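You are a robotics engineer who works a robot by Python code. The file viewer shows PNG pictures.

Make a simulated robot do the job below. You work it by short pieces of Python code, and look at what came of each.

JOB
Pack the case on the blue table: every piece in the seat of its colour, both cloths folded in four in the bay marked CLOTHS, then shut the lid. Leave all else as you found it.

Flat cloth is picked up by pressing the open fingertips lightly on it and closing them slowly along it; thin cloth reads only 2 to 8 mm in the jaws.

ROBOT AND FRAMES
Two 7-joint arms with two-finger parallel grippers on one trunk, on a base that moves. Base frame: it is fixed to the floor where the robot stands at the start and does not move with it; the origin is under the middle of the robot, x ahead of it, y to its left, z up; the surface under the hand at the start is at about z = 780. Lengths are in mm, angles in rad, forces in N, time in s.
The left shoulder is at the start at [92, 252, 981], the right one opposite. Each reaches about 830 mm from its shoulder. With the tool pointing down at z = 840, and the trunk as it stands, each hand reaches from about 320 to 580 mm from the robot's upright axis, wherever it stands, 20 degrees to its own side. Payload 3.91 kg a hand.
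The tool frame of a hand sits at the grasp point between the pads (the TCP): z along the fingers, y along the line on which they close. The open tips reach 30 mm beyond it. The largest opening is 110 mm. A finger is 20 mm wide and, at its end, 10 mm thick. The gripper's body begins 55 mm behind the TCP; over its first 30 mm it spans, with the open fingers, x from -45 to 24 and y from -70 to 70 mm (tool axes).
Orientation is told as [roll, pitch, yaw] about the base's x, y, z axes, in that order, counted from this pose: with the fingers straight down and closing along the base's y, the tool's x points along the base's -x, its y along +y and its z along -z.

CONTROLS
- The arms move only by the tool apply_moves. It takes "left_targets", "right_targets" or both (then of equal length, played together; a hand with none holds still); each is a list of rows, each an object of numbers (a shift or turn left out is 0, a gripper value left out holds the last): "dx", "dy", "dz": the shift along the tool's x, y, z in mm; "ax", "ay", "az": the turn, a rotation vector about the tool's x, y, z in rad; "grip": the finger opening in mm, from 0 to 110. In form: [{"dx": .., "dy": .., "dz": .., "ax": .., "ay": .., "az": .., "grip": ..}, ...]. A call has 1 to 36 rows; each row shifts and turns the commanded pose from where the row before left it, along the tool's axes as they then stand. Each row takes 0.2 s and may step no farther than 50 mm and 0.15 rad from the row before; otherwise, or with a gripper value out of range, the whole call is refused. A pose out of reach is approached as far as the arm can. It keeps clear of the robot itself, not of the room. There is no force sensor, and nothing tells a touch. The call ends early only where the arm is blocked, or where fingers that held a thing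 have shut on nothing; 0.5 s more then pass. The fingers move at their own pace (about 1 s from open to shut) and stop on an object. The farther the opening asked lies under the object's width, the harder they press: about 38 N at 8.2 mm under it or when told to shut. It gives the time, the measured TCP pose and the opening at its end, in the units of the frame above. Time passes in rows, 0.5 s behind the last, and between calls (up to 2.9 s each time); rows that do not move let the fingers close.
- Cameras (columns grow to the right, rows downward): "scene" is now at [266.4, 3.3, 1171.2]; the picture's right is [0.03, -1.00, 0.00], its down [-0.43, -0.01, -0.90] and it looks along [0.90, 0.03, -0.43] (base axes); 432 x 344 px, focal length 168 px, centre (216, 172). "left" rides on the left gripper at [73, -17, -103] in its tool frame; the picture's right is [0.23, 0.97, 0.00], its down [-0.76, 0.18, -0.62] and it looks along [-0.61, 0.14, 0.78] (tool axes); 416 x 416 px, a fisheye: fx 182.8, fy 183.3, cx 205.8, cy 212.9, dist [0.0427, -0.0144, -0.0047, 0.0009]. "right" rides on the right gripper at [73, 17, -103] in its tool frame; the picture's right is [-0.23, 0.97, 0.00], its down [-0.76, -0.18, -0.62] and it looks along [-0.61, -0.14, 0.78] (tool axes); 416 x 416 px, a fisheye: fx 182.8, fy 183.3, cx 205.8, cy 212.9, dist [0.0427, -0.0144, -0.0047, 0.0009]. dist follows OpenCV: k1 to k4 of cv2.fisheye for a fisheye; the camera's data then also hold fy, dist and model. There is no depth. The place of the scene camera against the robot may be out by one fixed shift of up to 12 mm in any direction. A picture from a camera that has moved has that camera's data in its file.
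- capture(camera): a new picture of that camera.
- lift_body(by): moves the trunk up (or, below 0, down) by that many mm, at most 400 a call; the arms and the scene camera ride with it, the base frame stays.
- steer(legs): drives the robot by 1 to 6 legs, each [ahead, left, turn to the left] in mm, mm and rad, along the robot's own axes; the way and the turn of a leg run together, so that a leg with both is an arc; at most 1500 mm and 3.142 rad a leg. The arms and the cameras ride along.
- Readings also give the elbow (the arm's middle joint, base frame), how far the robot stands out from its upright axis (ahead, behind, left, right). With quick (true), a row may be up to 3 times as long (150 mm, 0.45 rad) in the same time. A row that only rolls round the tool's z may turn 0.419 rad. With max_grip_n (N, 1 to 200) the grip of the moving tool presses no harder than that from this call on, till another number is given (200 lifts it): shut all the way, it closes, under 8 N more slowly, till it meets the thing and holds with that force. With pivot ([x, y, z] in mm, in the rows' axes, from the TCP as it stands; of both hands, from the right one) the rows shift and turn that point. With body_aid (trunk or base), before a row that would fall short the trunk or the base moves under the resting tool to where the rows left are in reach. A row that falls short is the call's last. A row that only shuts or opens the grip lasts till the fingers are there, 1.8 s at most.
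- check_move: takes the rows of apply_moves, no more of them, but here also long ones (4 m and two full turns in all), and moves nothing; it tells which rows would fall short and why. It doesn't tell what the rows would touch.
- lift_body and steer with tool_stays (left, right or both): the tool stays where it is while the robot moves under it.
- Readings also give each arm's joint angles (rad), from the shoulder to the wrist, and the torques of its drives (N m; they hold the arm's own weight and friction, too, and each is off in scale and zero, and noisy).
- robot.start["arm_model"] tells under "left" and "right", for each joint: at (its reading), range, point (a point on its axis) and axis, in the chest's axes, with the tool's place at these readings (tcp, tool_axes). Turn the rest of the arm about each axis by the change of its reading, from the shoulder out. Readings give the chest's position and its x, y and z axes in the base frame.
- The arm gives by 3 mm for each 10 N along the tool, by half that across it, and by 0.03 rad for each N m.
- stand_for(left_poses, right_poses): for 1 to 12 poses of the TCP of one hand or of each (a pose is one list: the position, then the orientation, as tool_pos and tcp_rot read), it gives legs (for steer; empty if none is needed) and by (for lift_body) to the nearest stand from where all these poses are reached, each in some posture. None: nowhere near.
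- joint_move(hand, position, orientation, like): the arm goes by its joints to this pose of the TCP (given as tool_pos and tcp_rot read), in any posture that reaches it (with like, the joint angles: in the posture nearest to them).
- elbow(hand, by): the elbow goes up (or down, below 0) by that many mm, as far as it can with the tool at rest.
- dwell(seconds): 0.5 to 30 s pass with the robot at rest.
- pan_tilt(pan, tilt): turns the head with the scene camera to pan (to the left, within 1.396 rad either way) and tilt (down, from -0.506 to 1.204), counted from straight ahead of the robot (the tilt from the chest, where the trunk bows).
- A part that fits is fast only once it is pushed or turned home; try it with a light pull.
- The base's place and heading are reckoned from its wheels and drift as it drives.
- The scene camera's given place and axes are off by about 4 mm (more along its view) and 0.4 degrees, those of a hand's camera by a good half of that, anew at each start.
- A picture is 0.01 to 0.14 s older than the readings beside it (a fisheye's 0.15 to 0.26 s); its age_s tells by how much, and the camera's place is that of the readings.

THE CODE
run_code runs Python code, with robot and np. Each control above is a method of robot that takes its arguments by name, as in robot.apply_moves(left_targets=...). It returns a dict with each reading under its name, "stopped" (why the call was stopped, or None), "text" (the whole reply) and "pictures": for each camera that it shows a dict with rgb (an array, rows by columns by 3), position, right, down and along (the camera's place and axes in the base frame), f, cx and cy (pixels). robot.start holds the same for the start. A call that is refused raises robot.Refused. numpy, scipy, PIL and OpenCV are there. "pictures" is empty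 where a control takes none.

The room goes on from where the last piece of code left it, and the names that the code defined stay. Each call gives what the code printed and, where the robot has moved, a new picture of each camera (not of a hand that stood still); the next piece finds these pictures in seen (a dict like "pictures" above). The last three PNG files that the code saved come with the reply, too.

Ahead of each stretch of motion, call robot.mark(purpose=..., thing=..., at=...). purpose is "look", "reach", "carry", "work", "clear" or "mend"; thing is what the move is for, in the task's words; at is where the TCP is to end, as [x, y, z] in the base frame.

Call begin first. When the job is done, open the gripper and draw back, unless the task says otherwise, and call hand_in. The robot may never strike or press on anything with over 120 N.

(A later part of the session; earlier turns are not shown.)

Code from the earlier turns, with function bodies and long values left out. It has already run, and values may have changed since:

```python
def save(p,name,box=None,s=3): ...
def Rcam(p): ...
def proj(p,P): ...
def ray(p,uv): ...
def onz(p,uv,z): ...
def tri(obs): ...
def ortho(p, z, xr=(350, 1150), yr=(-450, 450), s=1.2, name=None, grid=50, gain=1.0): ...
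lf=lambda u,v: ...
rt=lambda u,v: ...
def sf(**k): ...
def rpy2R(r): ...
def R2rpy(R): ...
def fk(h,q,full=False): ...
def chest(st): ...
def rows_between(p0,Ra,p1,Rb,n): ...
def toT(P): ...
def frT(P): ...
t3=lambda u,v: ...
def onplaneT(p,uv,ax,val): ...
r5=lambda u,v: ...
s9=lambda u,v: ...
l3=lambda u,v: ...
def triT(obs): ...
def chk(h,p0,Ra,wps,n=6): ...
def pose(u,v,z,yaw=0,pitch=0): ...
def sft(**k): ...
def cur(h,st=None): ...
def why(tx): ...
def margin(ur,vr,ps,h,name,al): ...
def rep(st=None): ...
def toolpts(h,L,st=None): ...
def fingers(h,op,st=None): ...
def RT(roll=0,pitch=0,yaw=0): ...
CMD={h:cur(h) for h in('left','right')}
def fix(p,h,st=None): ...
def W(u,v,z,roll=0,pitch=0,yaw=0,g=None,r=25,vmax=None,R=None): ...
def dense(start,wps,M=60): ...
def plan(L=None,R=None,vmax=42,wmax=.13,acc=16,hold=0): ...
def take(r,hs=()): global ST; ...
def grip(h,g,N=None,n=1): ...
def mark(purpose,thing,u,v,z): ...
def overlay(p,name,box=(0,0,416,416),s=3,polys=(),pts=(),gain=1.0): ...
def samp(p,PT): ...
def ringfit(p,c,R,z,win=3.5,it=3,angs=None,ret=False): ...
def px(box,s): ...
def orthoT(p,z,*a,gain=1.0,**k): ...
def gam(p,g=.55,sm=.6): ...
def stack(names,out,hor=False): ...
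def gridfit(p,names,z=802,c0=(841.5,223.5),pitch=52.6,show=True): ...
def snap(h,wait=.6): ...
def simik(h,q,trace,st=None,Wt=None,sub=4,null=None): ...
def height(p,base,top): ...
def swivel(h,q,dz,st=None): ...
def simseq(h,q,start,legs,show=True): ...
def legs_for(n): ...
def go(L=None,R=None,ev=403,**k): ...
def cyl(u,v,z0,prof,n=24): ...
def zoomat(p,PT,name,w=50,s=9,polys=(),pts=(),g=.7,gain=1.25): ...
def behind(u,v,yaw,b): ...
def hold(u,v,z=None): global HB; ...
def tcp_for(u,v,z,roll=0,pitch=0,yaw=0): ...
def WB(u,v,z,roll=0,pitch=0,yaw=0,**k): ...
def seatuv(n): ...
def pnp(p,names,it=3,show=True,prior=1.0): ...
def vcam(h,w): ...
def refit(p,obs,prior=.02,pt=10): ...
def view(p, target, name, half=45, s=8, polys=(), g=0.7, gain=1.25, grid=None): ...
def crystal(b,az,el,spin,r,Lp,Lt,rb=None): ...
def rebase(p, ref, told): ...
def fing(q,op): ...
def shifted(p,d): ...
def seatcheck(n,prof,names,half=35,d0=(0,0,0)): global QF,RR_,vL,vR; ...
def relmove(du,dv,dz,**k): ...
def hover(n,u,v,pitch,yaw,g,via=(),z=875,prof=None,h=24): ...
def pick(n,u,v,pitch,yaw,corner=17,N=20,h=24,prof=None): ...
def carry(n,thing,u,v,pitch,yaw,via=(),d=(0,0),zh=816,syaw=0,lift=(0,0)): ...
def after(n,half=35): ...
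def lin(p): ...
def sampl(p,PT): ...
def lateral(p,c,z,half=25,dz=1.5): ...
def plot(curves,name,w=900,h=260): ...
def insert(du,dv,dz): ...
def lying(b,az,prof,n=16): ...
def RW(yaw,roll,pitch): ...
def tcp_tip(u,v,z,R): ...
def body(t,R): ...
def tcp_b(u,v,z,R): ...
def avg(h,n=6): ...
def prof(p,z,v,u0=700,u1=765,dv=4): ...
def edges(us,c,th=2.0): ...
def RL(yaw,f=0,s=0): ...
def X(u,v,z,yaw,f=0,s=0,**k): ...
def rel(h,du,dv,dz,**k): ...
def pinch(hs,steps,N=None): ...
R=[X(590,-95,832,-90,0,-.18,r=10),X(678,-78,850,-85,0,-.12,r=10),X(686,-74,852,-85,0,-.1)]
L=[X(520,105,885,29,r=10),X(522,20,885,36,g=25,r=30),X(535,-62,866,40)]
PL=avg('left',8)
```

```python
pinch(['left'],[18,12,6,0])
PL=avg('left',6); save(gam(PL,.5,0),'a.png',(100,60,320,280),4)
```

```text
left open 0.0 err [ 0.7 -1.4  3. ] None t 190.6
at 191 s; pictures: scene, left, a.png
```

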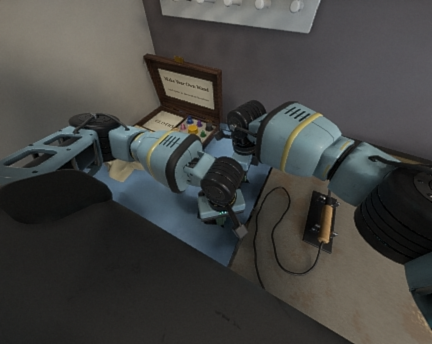

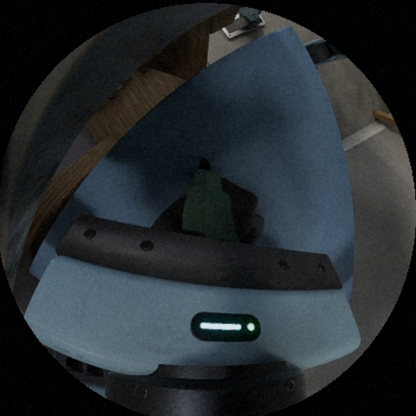

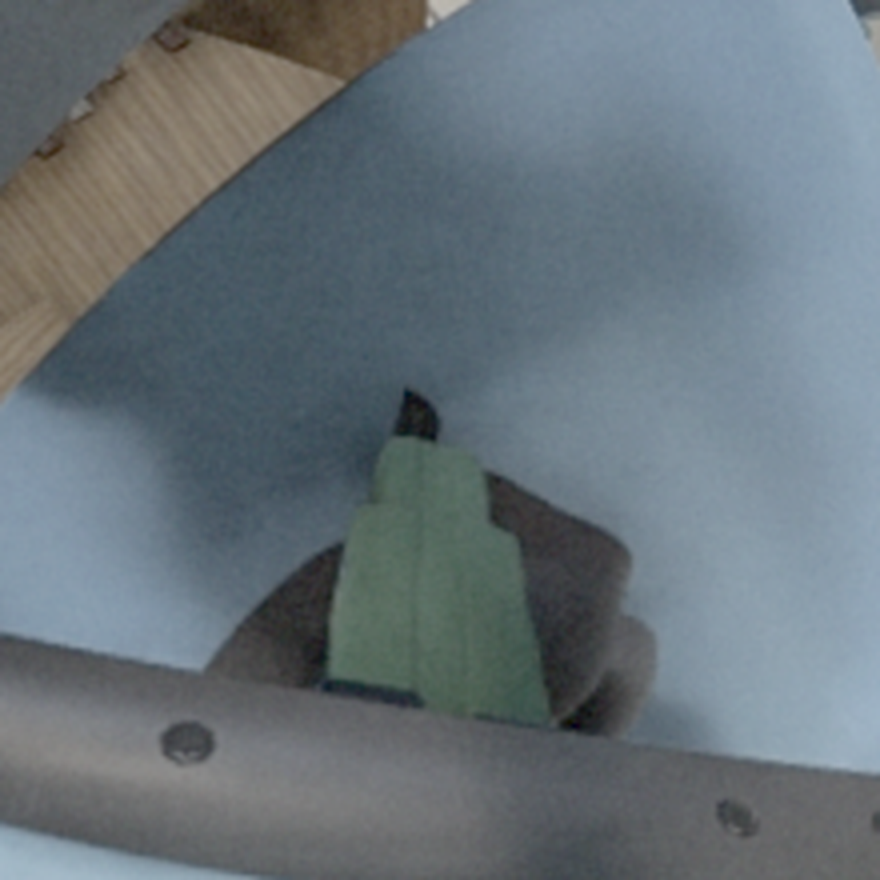

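```python
mark('work','dark cloth',535,40,900)
R=[X(684,-73,862,-86,0,-.1,r=5),X(672,-68,900,-92,0.05,-.05)]
L=[X(534,-60,838,40,r=12),X(535,40,900,5)]
go(L=L,R=R,hold=2,acc=10,vmax=30)
PL=avg('left',6); PR=avg('right',4); S=avg('scene',2)
save(gam(PL,.7,0),'a.png',(0,0,416,416),2); save(gam(PR,.7,0),'b.png',(0,0,416,416),2)
view(S,[600,0,840],'c.png',half=160,s=2.6,g=.6,gain=1.3)
```

```text
left 10 rows; T [534.7  39.6 899.9] err [-0.3 -0.4 -0.1] rpy [-0.    -0.003  0.092] open 0.0 elbow [ 431.  331. 1083.] q [1.887, 1.023, -1.461, 2.349, 1.466, -1.604, 1.419]
right 10 rows; T [672.2 -68.7 900.2] err [ 0.2 -0.7  0.2] rpy [ 0.051 -0.047 -1.61 ] open 1.9 elbow [ 548. -345. 1110.] q [2.058, -0.208, -1.642, 1.089, -1.609, 1.538, -0.243]
at 193 s; pictures: scene, right, left, a.png, b.png, c.png
```

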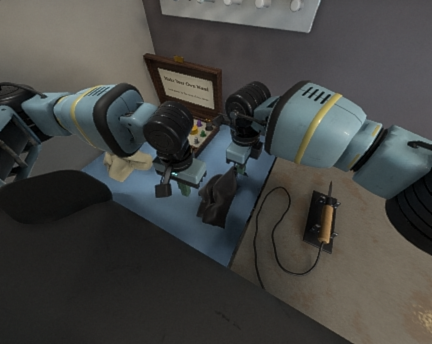

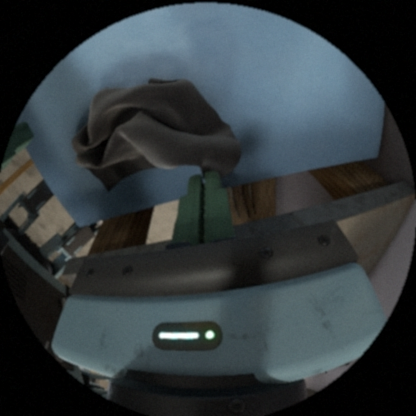

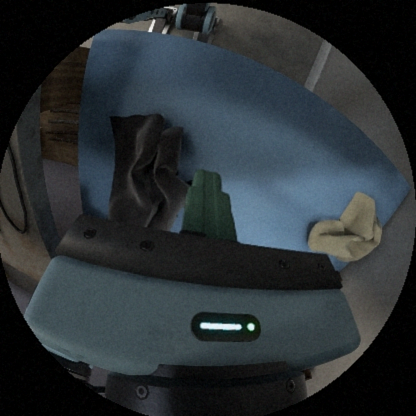

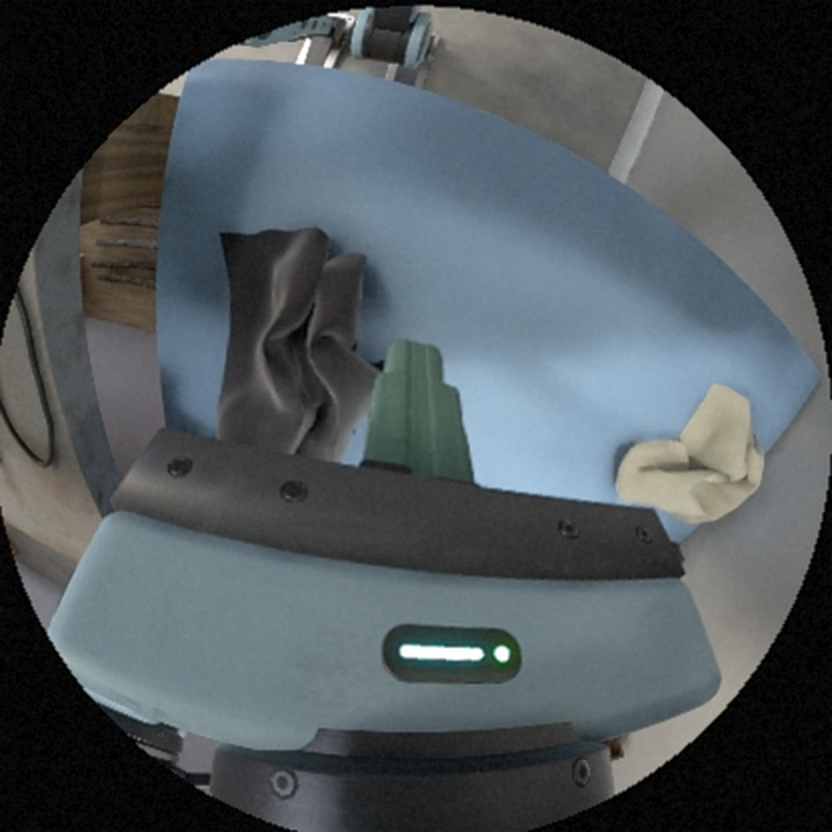

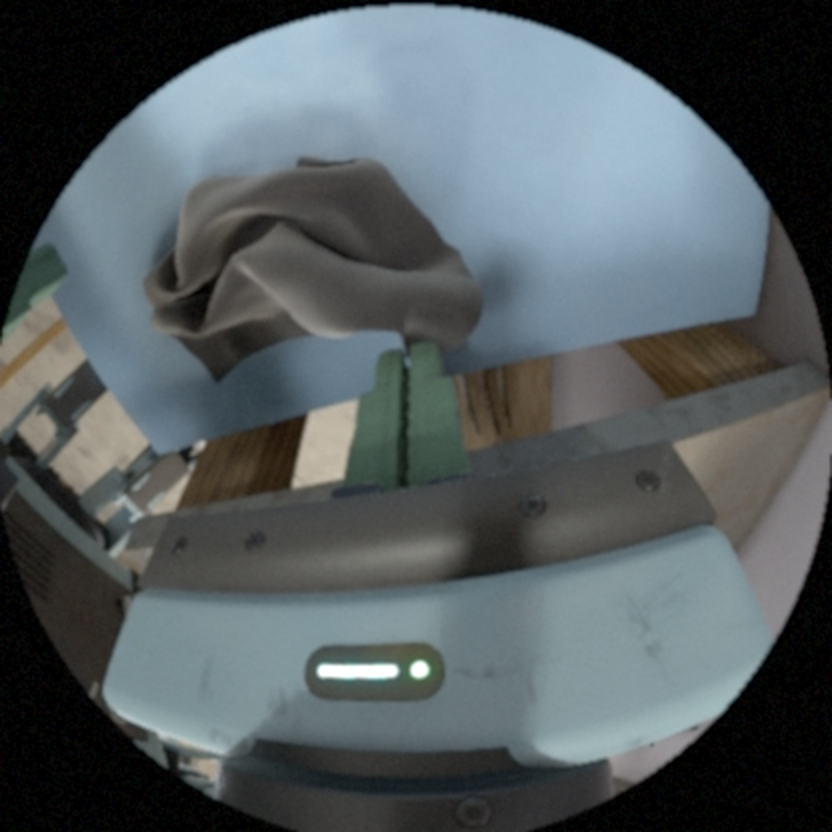

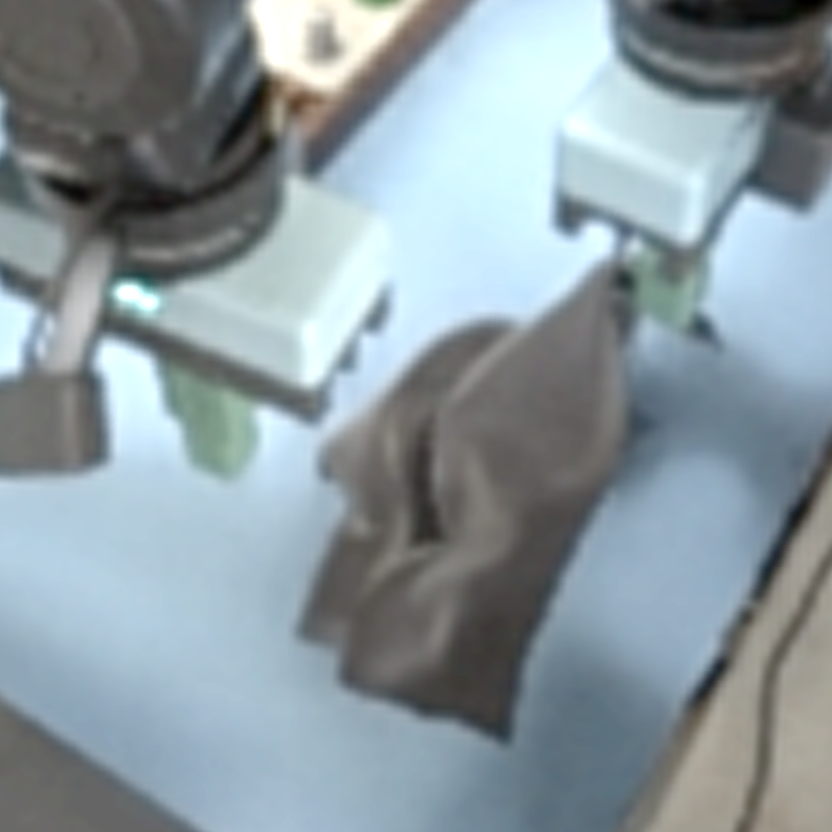

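```python
orthoT(PL,783,(480,660),(-150,40),5,'b.png',gain=2.6,grid=20)
orthoT(PR,783,(480,660),(-150,40),5,'c.png',gain=2.2,grid=20)
```

```text
at 193 s; pictures: b.png, c.png
```

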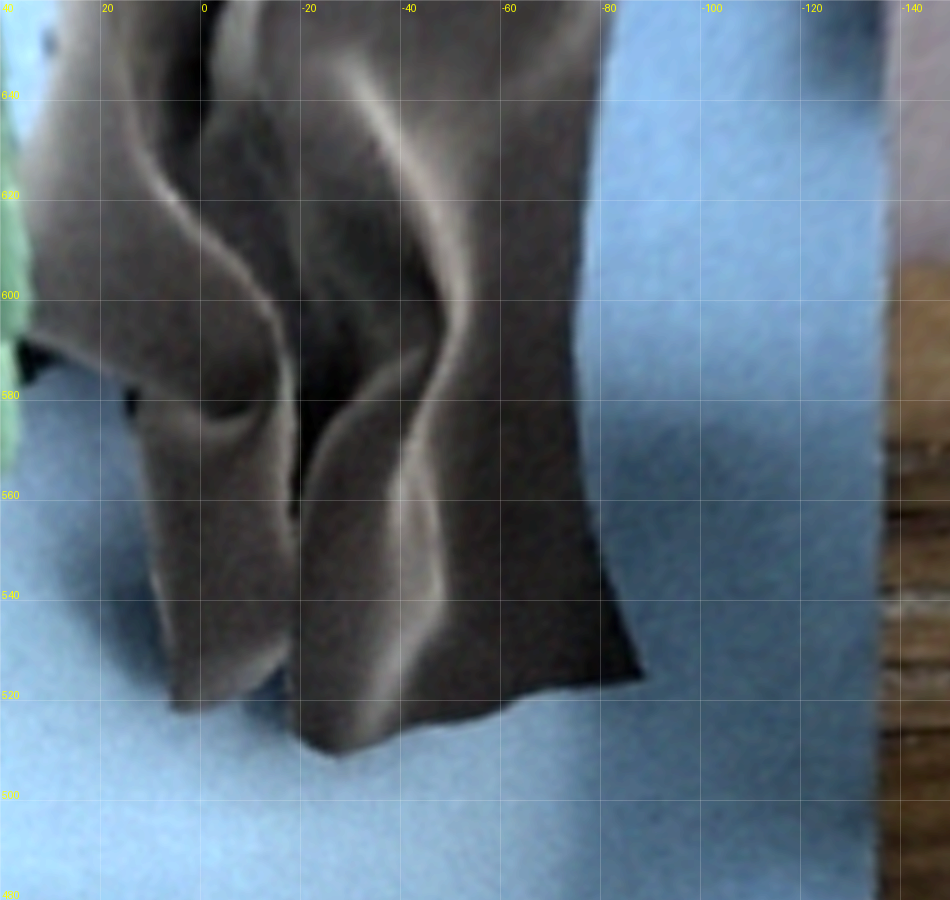

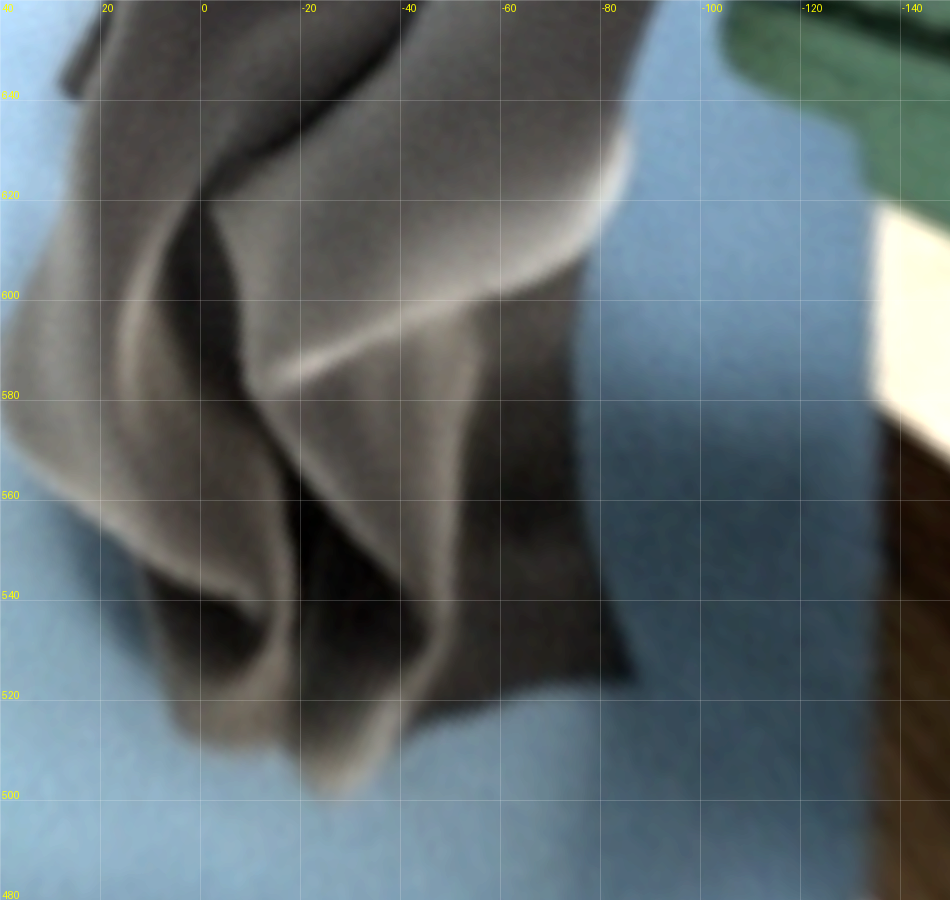

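```python
mark('mend','dark cloth',553,-64,868)
R=[X(700,-63,872,-108,.05,.05,r=20),X(714,-60,852,-120,0.05,.1)]
L=[X(535,5,895,-35,g=40,r=30),X(553,-64,868,-80)]
go(L=L,R=R,dry=True)
go(L=L,R=R,hold=2,acc=12)
PL=avg('left',8)
save(gam(PL,.7,0),'a.png',(0,0,416,416),2)
orthoT(PL,783,(490,650),(-150,10),5,'b.png',gain=2.6,grid=20)
```

```text
left elbow maxv 329.0 minz 1065.0 end [ 511.  242. 1065.] margin 0.17 j 4 [ 1.89  0.66 -1.57  2.18  1.39 -1.56  0.13]
right elbow maxv -341.0 minz 1074.0 end [ 544. -341. 1074.] margin 0.18 j 2 [ 1.94 -0.22 -1.63  0.9  -1.65  1.36  0.07]
14 rows; every row is in reach
left 16 rows; T [553.1 -64.5 867.7] err [ 0.1 -0.5 -0.3] rpy [ 0.003  0.002 -1.392] open 40.0 elbow [ 511.  241. 1065.] q [1.887, 0.658, -1.569, 2.178, 1.388, -1.566, 0.138]
right 16 rows; T [713.6 -60.3 852.3] err [-0.4 -0.3  0.3] rpy [-0.007  0.108 -2.092] open 1.9 elbow [ 544. -340. 1074.] q [1.943, -0.223, -1.63, 0.895, -1.649, 1.361, 0.066]
at 196 s; pictures: scene, right, left, a.png, b.png
```

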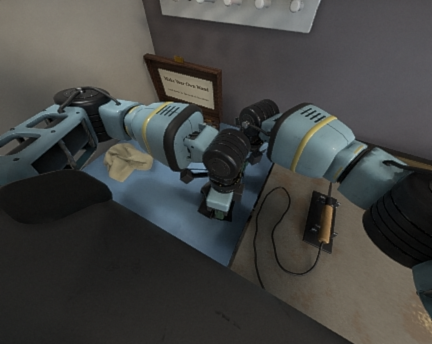

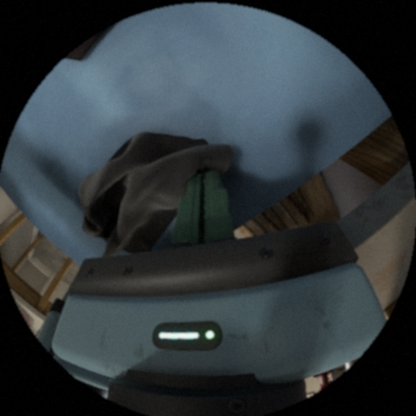

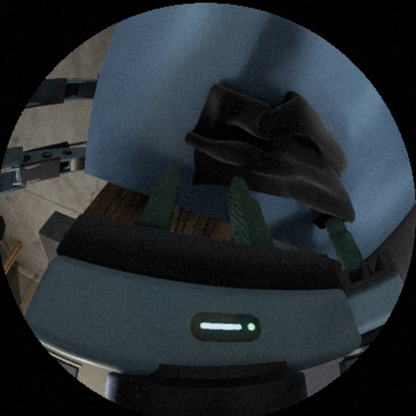

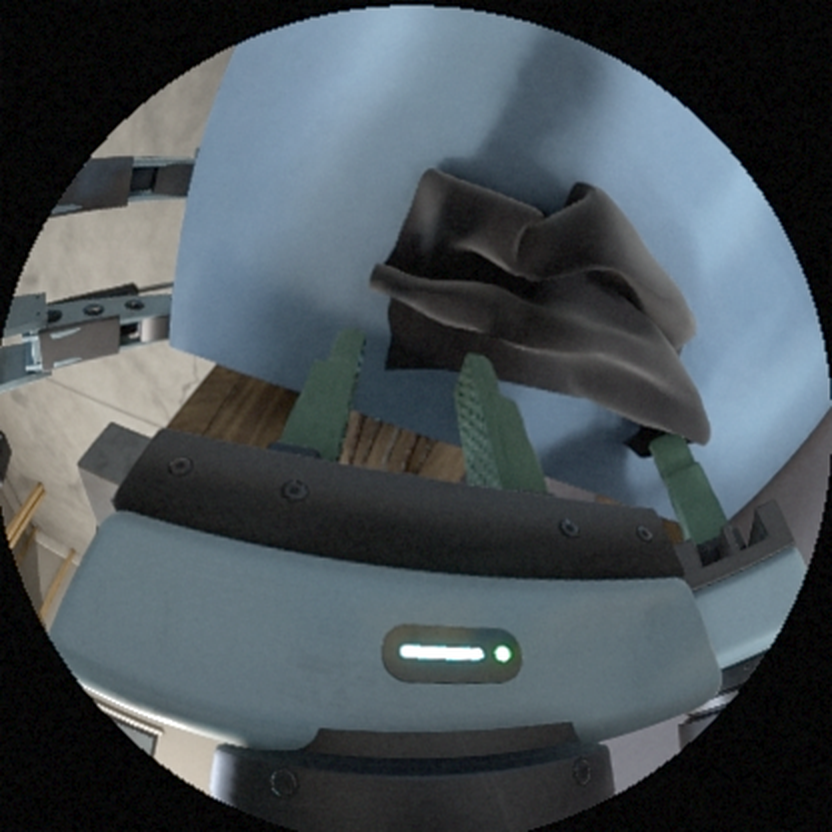

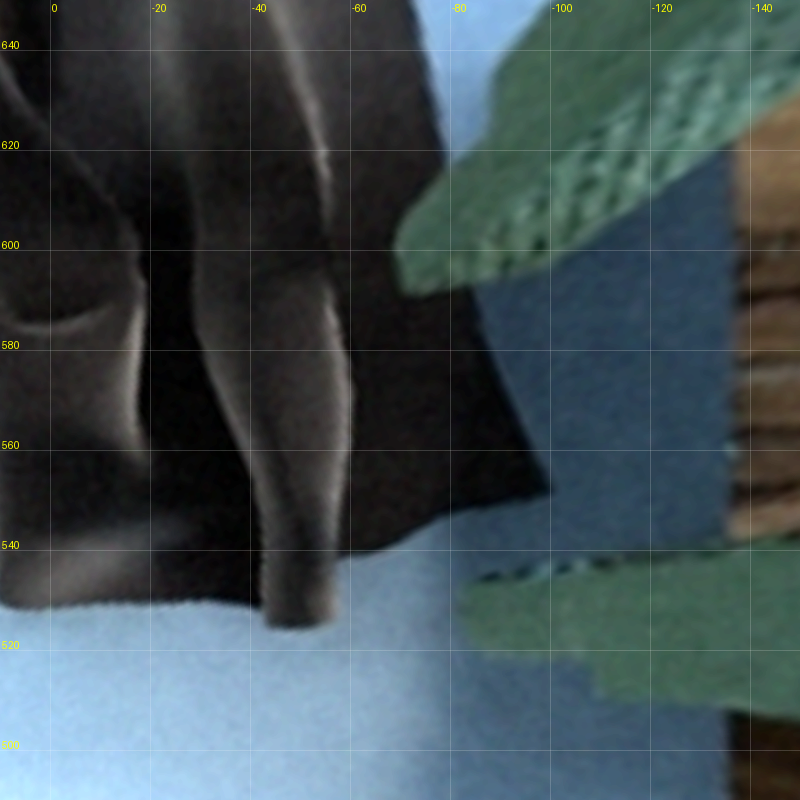

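```python
R=[X(712,-55,850,-150,0.03,.1,r=3),X(711,-52,849,-160,0.03,.1)]
L=[X(563,-71,858,-80,r=3,g=38),X(575,-75,846,-80)]
go(L=L,R=R,dry=True)
go(L=L,R=R,hold=2,acc=12)
PL=avg('left',8)
save(gam(PL,.7,0),'a.png',(0,0,416,416),2)
orthoT(PL,783,(490,650),(-150,10),5,'b.png',gain=2.6,grid=20)
```

```text
left elbow maxv 241.0 minz 1055.0 end [ 517.  227. 1055.] margin 0.34 j 4 [ 1.86  0.61 -1.59  2.07  1.35 -1.53  0.08]
right elbow maxv -329.0 minz 1071.0 end [ 539. -329. 1071.] margin 0.14 j 2 [ 1.93 -0.26 -1.61  0.84 -1.65  1.37  0.74]
8 rows; every row is in reach
left 10 rows; T [574.8 -75.9 844.9] err [-0.2 -0.9 -1.1] rpy [ 0.002  0.002 -1.392] open 37.1 elbow [ 517.  226. 1053.] q [1.85, 0.607, -1.588, 2.072, 1.344, -1.536, 0.087]
right 10 rows; T [710.5 -53.2 849. ] err [-0.5 -1.2  0. ] rpy [-0.086  0.064 -2.789] open 1.9 elbow [ 541. -332. 1071.] q [1.927, -0.25, -1.614, 0.857, -1.651, 1.368, 0.747]
at 198 s; pictures: scene, right, left, a.png, b.png
```

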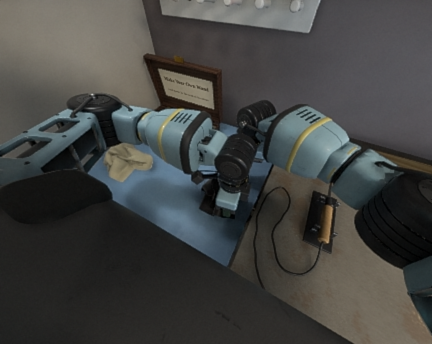

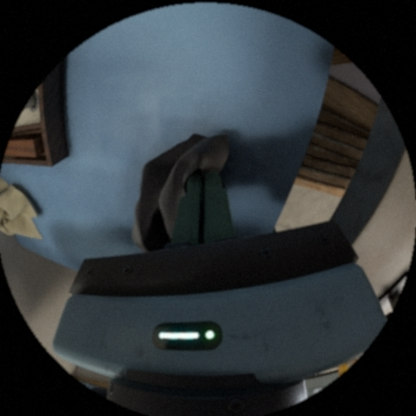

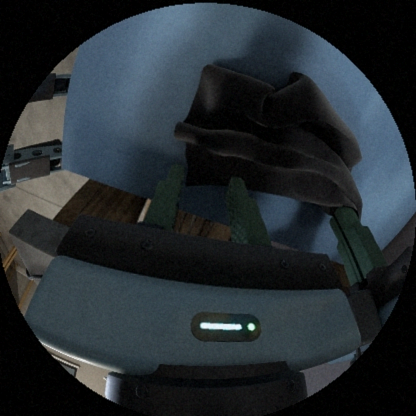

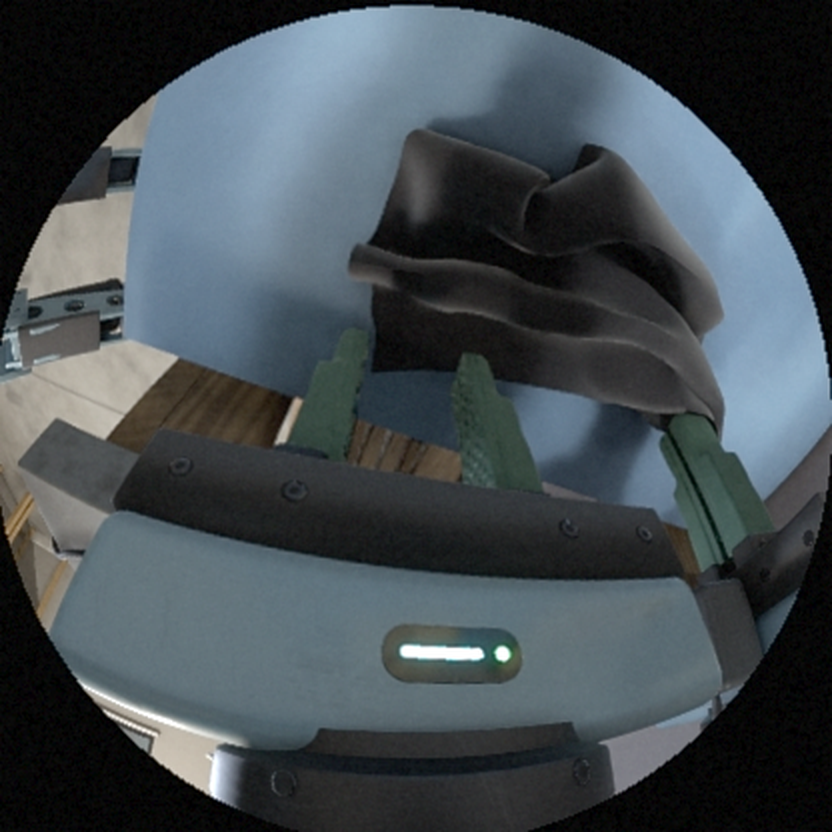

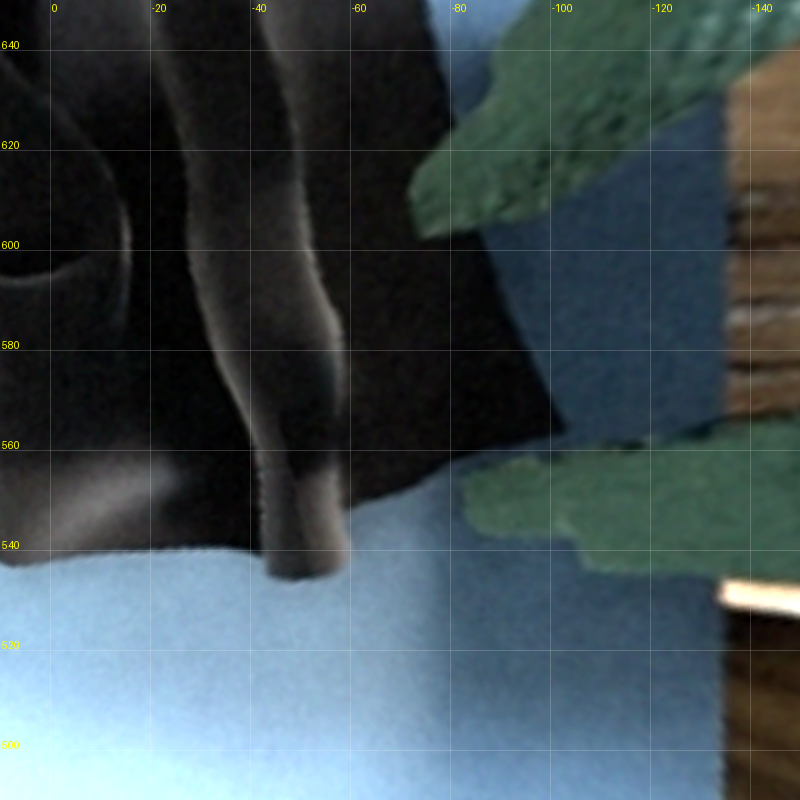

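```python
def toolpt(p,uv,axis,val):
    d=ray(p,uv); o=p['R'].T@(p['position']-p['tcp']); d=p['R'].T@np.asarray(d).reshape(-1)[-3:]; return (o+d*(val-o[axis])/d[axis]).round(1)
for uv in [(80,215),(327.5,254),(56,250),(342,288),(25,315),(360,340)]:
    print(uv,toolpt(PL,uv,2,-55),toolpt(PL,uv,0,24),toolpt(PL,uv,0,18))
tR,RR=cur('right')
def boxpolys(t,Rm,x,y,z):
    c=np.array([[a,b,d] for a in x for b in y for d in z],float)@Rm.T+t
    return [np.linspace(c[i],c[j],6) for i in range(8) for j in range(i) if bin(i^j).count('1')==1]
overlay(gam(PL,.6,0),'a.png',(266,150,416,350),5,boxpolys(tR,RR,(-45,-20),(-15,15),(-70,-100))+boxpolys(tR,RR,(-10,10),(-11,11),(30,0)))
```

```text
(80, 215) [ 23.  -56.3 -55. ] [ 24.  -55.5 -56. ] [ 18.  -60.3 -50.2]
(327.5, 254) [ 23.5  57.3 -55. ] [ 24.   56.5 -55.5] [ 18.   65.6 -49.6]
(56, 250) [ -8.2 -81.6 -55. ] [ 24.  -55.7 -74.2] [ 18.  -60.5 -70.6]
(342, 288) [-11.7 108.1 -55. ] [ 24.   55.2 -75.4] [ 18.   64.1 -71.9]
(25, 315) [-420.5 -406.3  -55. ] [ 24.  -55.1 -98.3] [ 18.  -59.9 -97.7]
(360, 340) [-790.4 1248.   -55. ] [  24.    54.3 -100.3] [  18.    63.1 -100. ]
(p, name, box=(0, 0, 416, 416), s=3, polys=(), pts=(), gain=1.0)
at 198 s; pictures: a.png
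```

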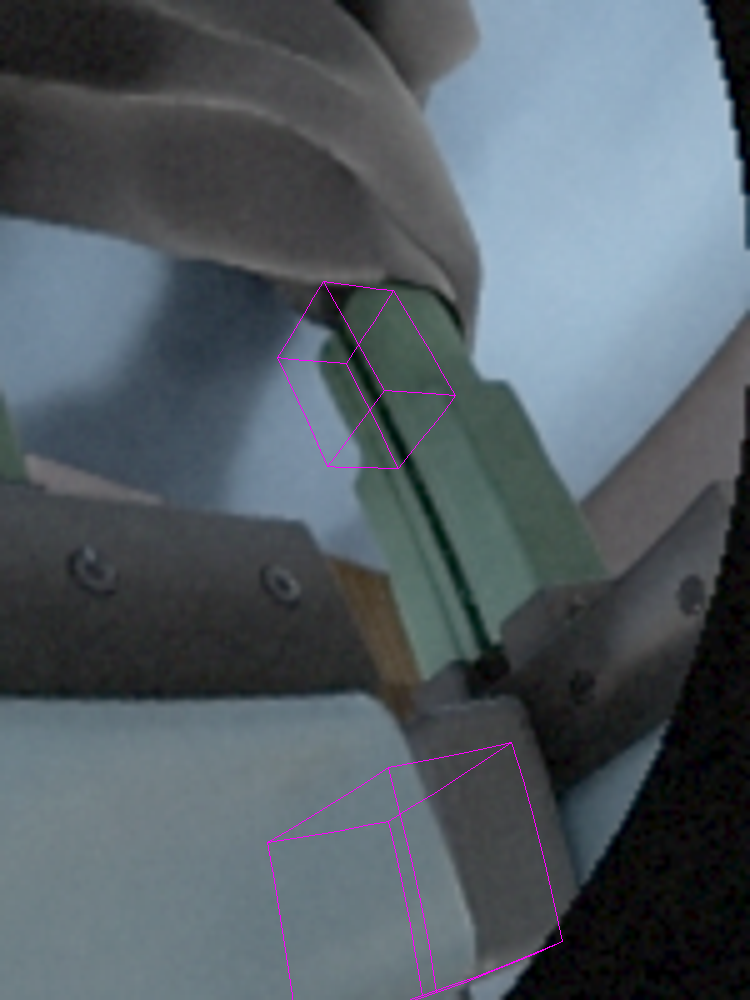

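```python
mark('mend','dark cloth',589,-76,811)
go(L=[X(589,-75.5,824,-78,r=5),X(589,-75.5,811.5,-78,vmax=5)],acc=10,hold=1)
PL=avg('left',6); save(gam(PL,.5,0),'a.png',(100,60,320,280),4)
```

```text
left 6 rows; T [588.7 -76.2 813.7] err [-0.3 -0.7  2.2] rpy [ 0.007  0.002 -1.358] open 36.8 elbow [ 516.  222. 1037.] q [1.798, 0.59, -1.613, 1.991, 1.281, -1.491, 0.07]
at 199 s; pictures: scene, left, a.png
```

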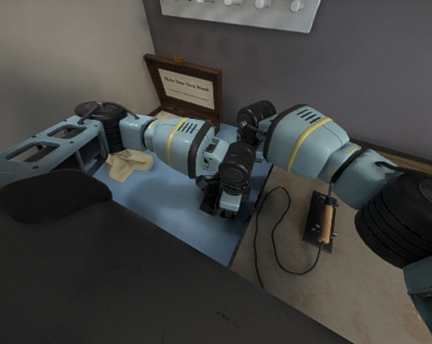

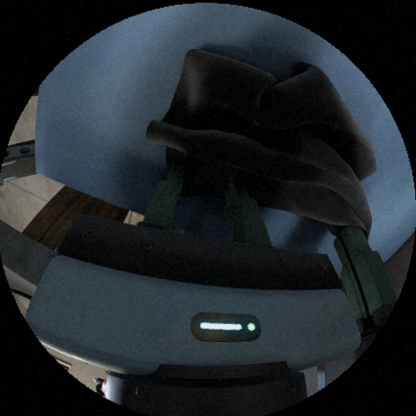

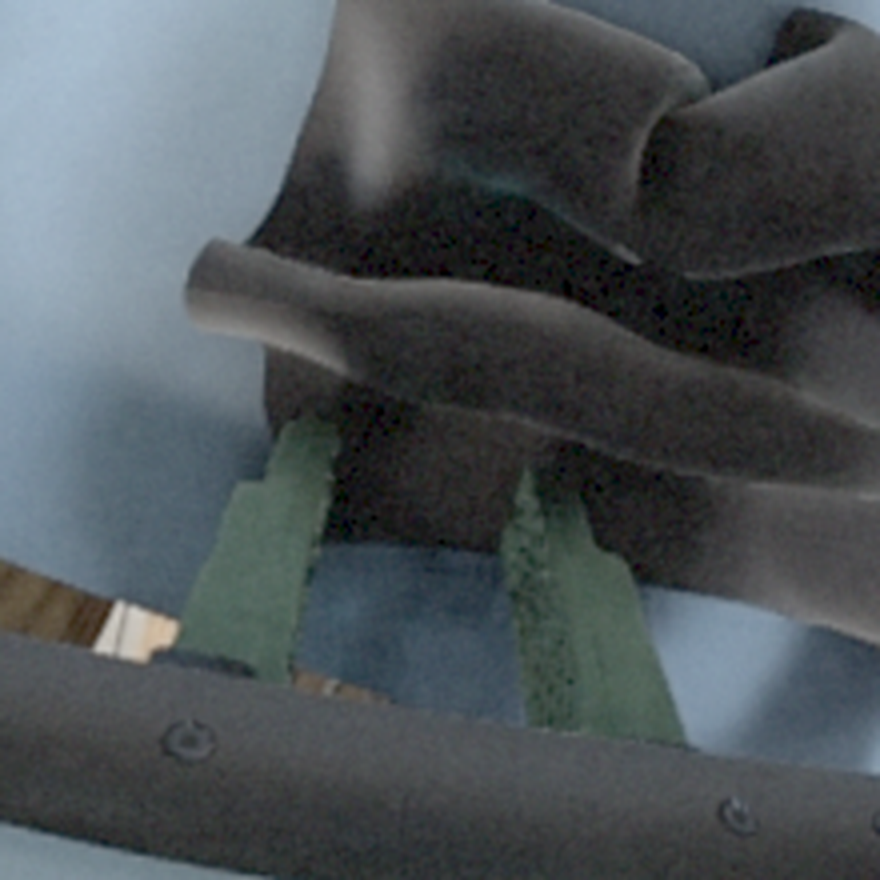

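```python
def pinch2(spec,steps,**kw):
    # spec: hand -> (total shift in T, closes?)
    n=len(steps); out={}
    for h,(d,c) in spec.items():
        dl=CMD[h][1].T@(frT(d)-frT([0,0,0]))/n
        out[h+'_targets']=[dict(dx=float(dl[0]),dy=float(dl[1]),dz=float(dl[2]),**({'grip':float(g)} if c else {})) for g in steps]+[dict(grip=float(steps[-1])) if c else dict(dx=0.)]
    r=robot.apply_moves(**out,**kw); take(r)
    for h,(d,c) in spec.items():
        CMD[h]=(CMD[h][0]+frT(d)-frT([0,0,0]),CMD[h][1]); print(h,'open',r[h+'_opening'],'err',toT(cur(h)[0]-CMD[h][0]).round(1),r['stopped'],'t',r['time'])
pinch2({'left':([9,2,.3],True),'right':([0,0,-14],False)},[33,29,25,21,17,13,9,5,0])
PL=avg('left',6); save(gam(PL,.5,0),'a.png',(100,60,320,280),4)
```

```text
left open 2.2 err [-0.4 -1.2  2. ] None t 201.7
right open 1.9 err [-0.5 -0.9  1. ] None t 201.7
at 202 s; pictures: scene, right, left, a.png
```

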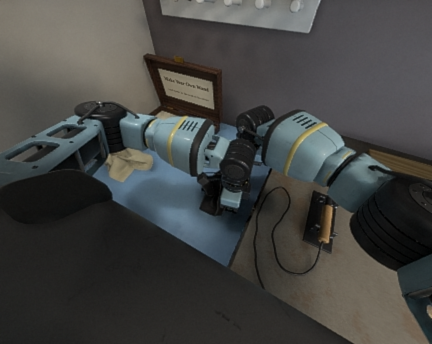

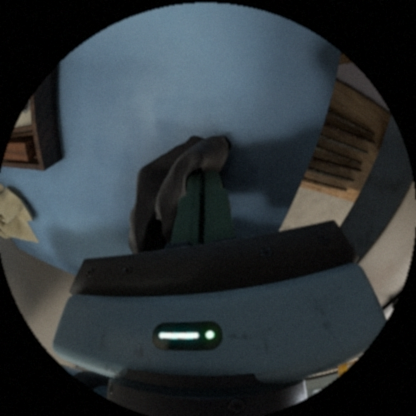

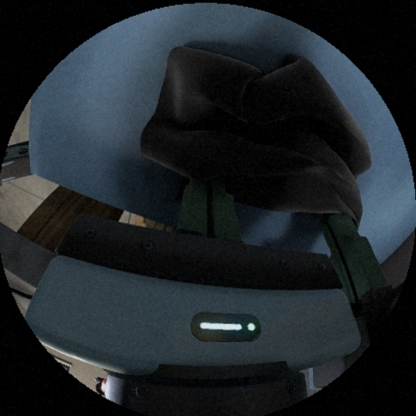

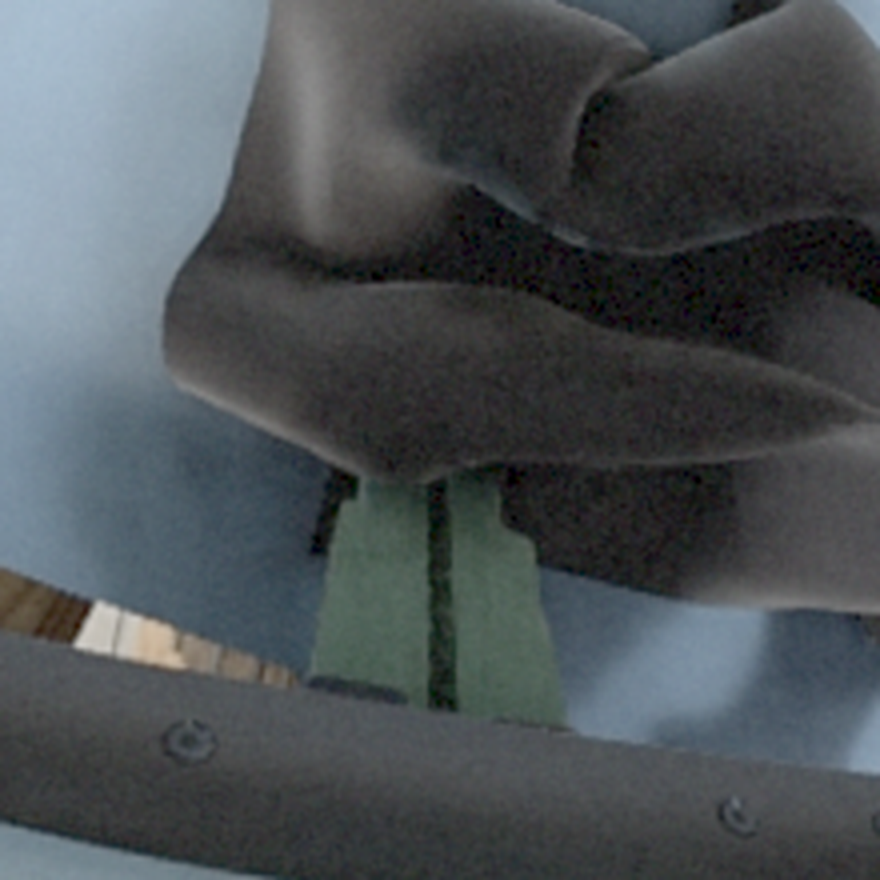

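```python
mark('work','dark cloth',600,90,1005)
L=[X(596,-68,838,-82,0,-.02,r=15),X(578,15,900,-128,0,-.18,r=40),X(600,88,1005,-178,.1,-.3)]
R=[X(711,-53,852,-158,.03,.1,r=15),X(672,-62,905,-145,.1,.2,r=40),X(600,-48,1005,-125,.1,.3)]
o,tr=go(L=L,R=R,dry=True)
for (a,Ra),(b,Rb) in zip(tr['left'],tr['right']):
    print(round(np.linalg.norm((a+30*Ra[:,2])-(b+30*Rb[:,2]))),round(np.linalg.norm((a-190*Ra[:,2])-(b-190*Rb[:,2]))),end=' | ')
```

```text
left elbow maxv 365.0 minz 1044.0 end [ 376.  365. 1120.] margin 0.32 j 4 [ 2.04  1.22 -1.31  2.12  1.79 -1.47 -2.2 ]
right elbow maxv -329.0 minz 1068.0 end [ 559. -409. 1145.] margin 0.14 j 2 [ 2.14 -0.01 -1.44  1.58 -1.6   1.4   0.62]
16 rows; every row is in reach
118 110 | 115 109 | 111 112 | 109 118 | 109 128 | 110 139 | 111 152 | 111 164 | 108 176 | 106 186 | 104 197 | 105 210 | 108 223 | 113 236 | 117 245 | 118 248 |
at 202 s; pictures: scene
```

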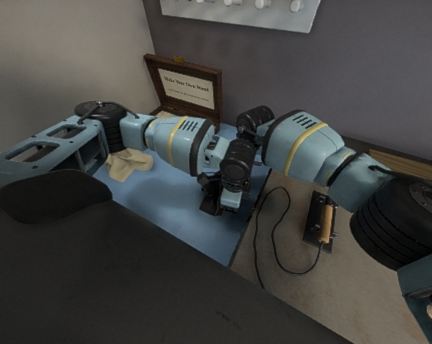

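```python
L=[X(590,-68,838,-82,.1,-.04,r=15),X(565,20,900,-128,.12,-.2,r=40),X(600,98,1005,-178,.1,-.3)]
R=[X(711,-53,852,-158,.02,.12,r=15),X(676,-66,905,-145,.05,.22,r=40),X(600,-52,1005,-125,.1,.3)]
o,tr=go(L=L,R=R,dry=True)
for (a,Ra),(b,Rb) in zip(tr['left'],tr['right']):
    print(round(np.linalg.norm((a+30*Ra[:,2])-(b+30*Rb[:,2]))),round(np.linalg.norm((a-190*Ra[:,2])-(b-190*Rb[:,2]))),end=' | ')
go(L=L,R=R,hold=3)
def look3(c,half=150):
    global PL,PR,S
    PL=avg('left',5); PR=avg('right',3); S=avg('scene',2)
    save(gam(PL,.7,0),'a.png',(0,0,416,416),2); save(gam(PR,.7,0),'b.png',(0,0,416,416),2)
    return view(S,c,'c.png',half=half,s=400/half,g=.6,gain=1.3)
m=look3([600,20,890],170)
```

```text
left elbow maxv 369.0 minz 1041.0 end [ 368.  369. 1126.] margin 0.21 j 4 [ 2.1   1.25 -1.38  2.11  1.81 -1.46 -2.23]
right elbow maxv -329.0 minz 1066.0 end [ 559. -413. 1144.] margin 0.14 j 2 [ 2.14 -0.   -1.44  1.59 -1.6   1.4   0.62]
16 rows; every row is in reach
119 119 | 119 137 | 117 143 | 116 151 | 117 162 | 120 174 | 122 187 | 123 198 | 122 206 | 119 213 | 117 219 | 117 228 | 120 239 | 126 251 | 130 259 | 132 262 | left 19 rows; T [ 598.8   97.3 1004.5] err [-1.2 -0.7 -0.5] rpy [0.3   0.094 3.178] open 2.2 elbow [ 368.  369. 1125.] q [2.082, 1.25, -1.361, 2.122, 1.798, -1.461, -2.222]
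right 19 rows; T [ 599.7  -52.5 1005.6] err [-0.3 -0.5  0.6] rpy [-0.091  0.302 -2.175] open 1.9 elbow [ 560. -414. 1143.] q [2.136, 0.0, -1.436, 1.595, -1.602, 1.407, 0.618]
at 207 s; pictures: scene, right, left, a.png, b.png, c.png
```

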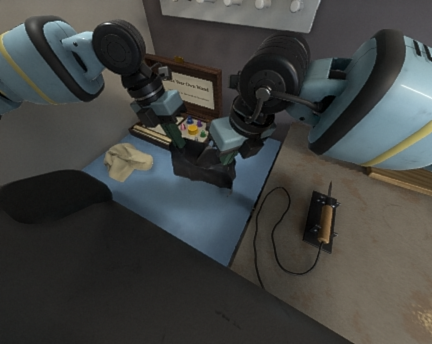

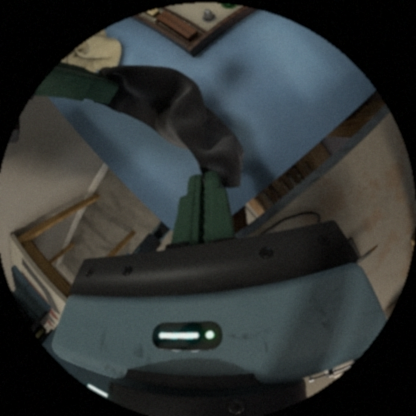

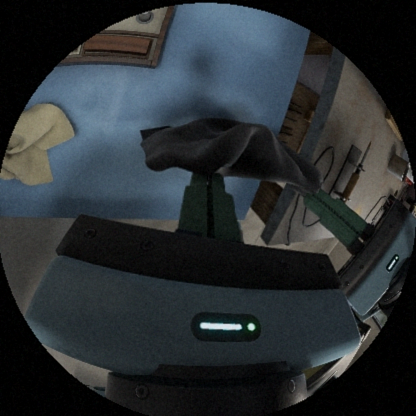

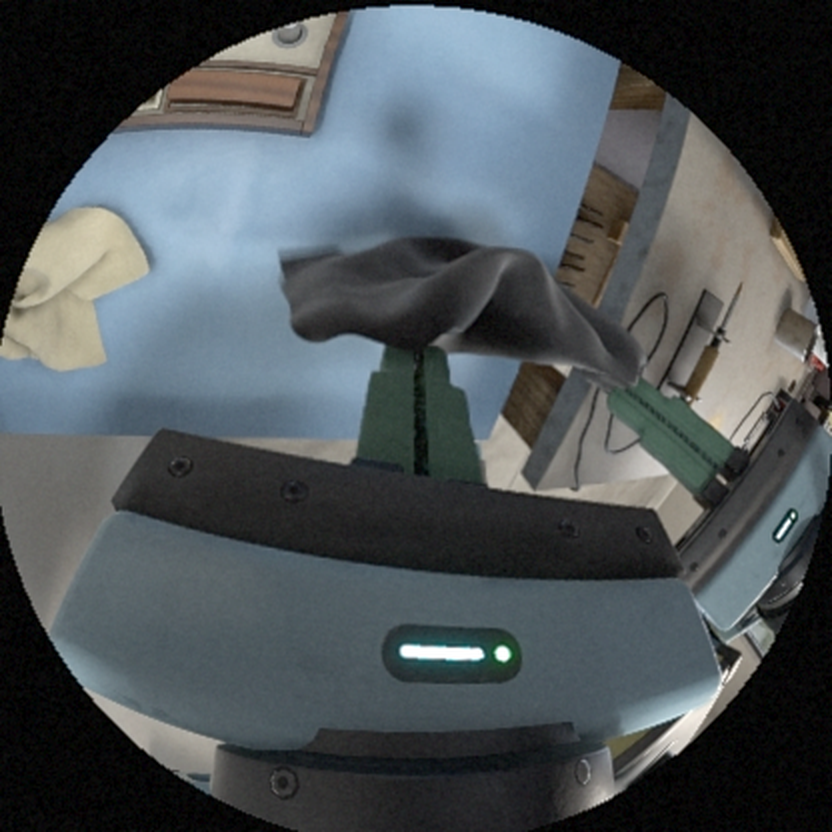

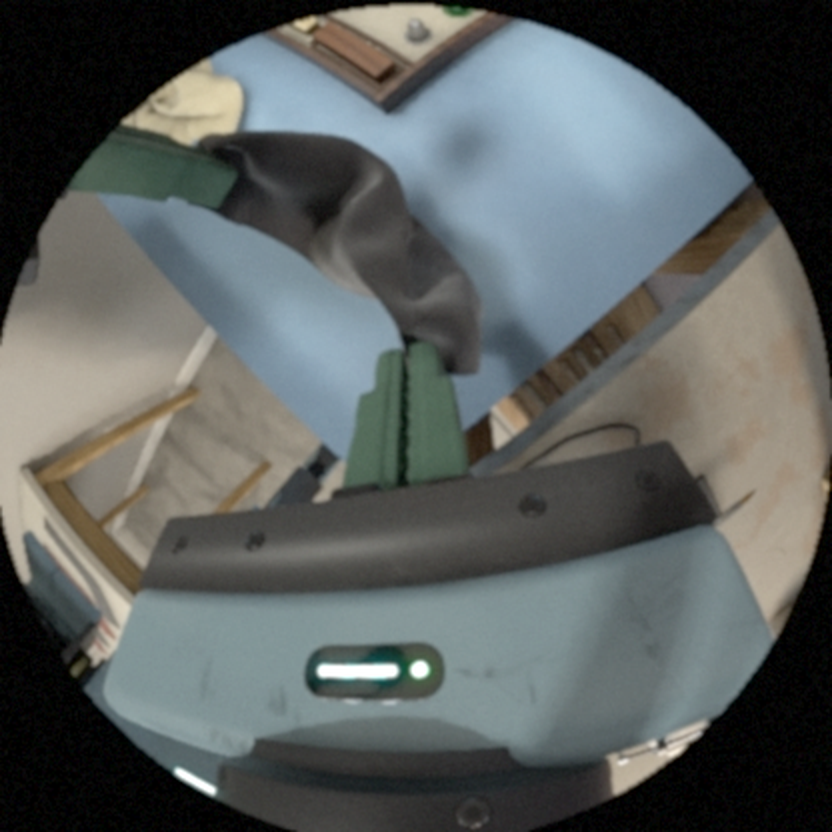

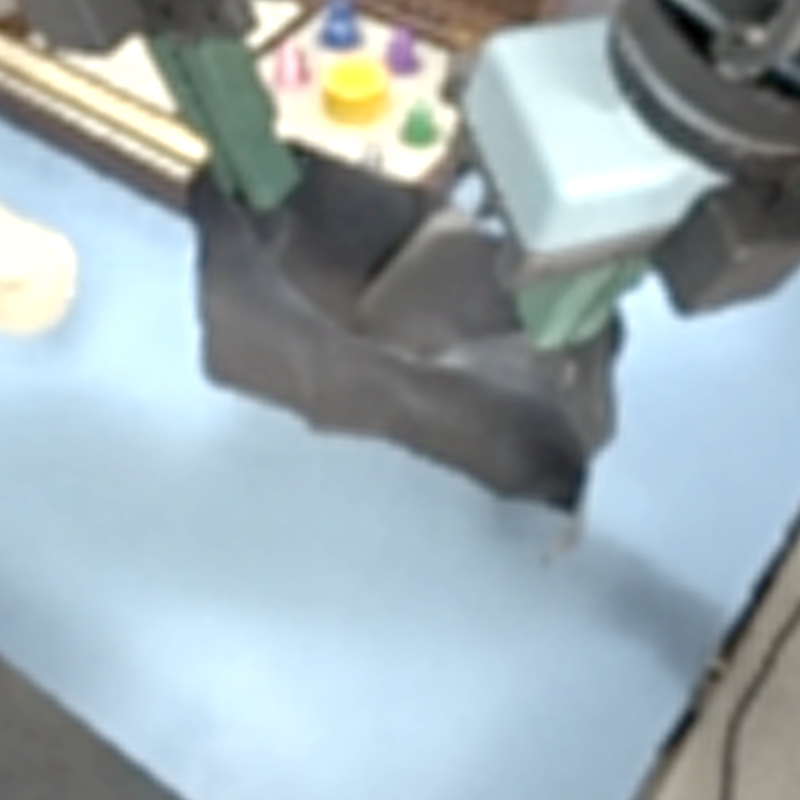

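```python
print('BL',triT([(S,m(208,378)),(PL,(140,125))]))
print('BL2',triT([(S,m(208,378)),(PL,(169,124))]))
print('BR',triT([(S,m(578,510)),(PR,(239,186))]))
print('BR2',triT([(S,m(548,560)),(PR,(239,186))]))
for h in ['left','right']:
    t,Rm=cur(h); print(h,toT(t+30*Rm[:,2]).round(1))
view(PL,[605,30,900],'a.png',half=150,s=3,g=.5,gain=1.4)
view(PR,[605,20,900],'b.png',half=150,s=3,g=.5,gain=1.4)
print(toT(PL['position']),toT(PR['position']),toT(S['position']))
```

```text
BL (array([612.5, 147.9, 801.5]), [[1.3, -0.2], [-2.2, 1.7]])
BL2 (array([609.8, 117.8, 832.5]), [[6.4, -1.9], [-11.3, 9.9]])
BR (array([603.4, -74.8, 883.8]), [[2.9, -0.1], [-5.7, -2.1]])
BR2 (array([596. , -75.5, 855. ]), [[4.9, -0.4], [-8.8, -2.9]])
left [601.8  88.5 976. ]
right [602.5 -43.6 977.1]
[ 660.502  146.035 1104.327] [ 643.876  -34.803 1123.769] [ 357.836 -149.543 1271.7  ]
at 207 s; pictures: a.png, b.png
```

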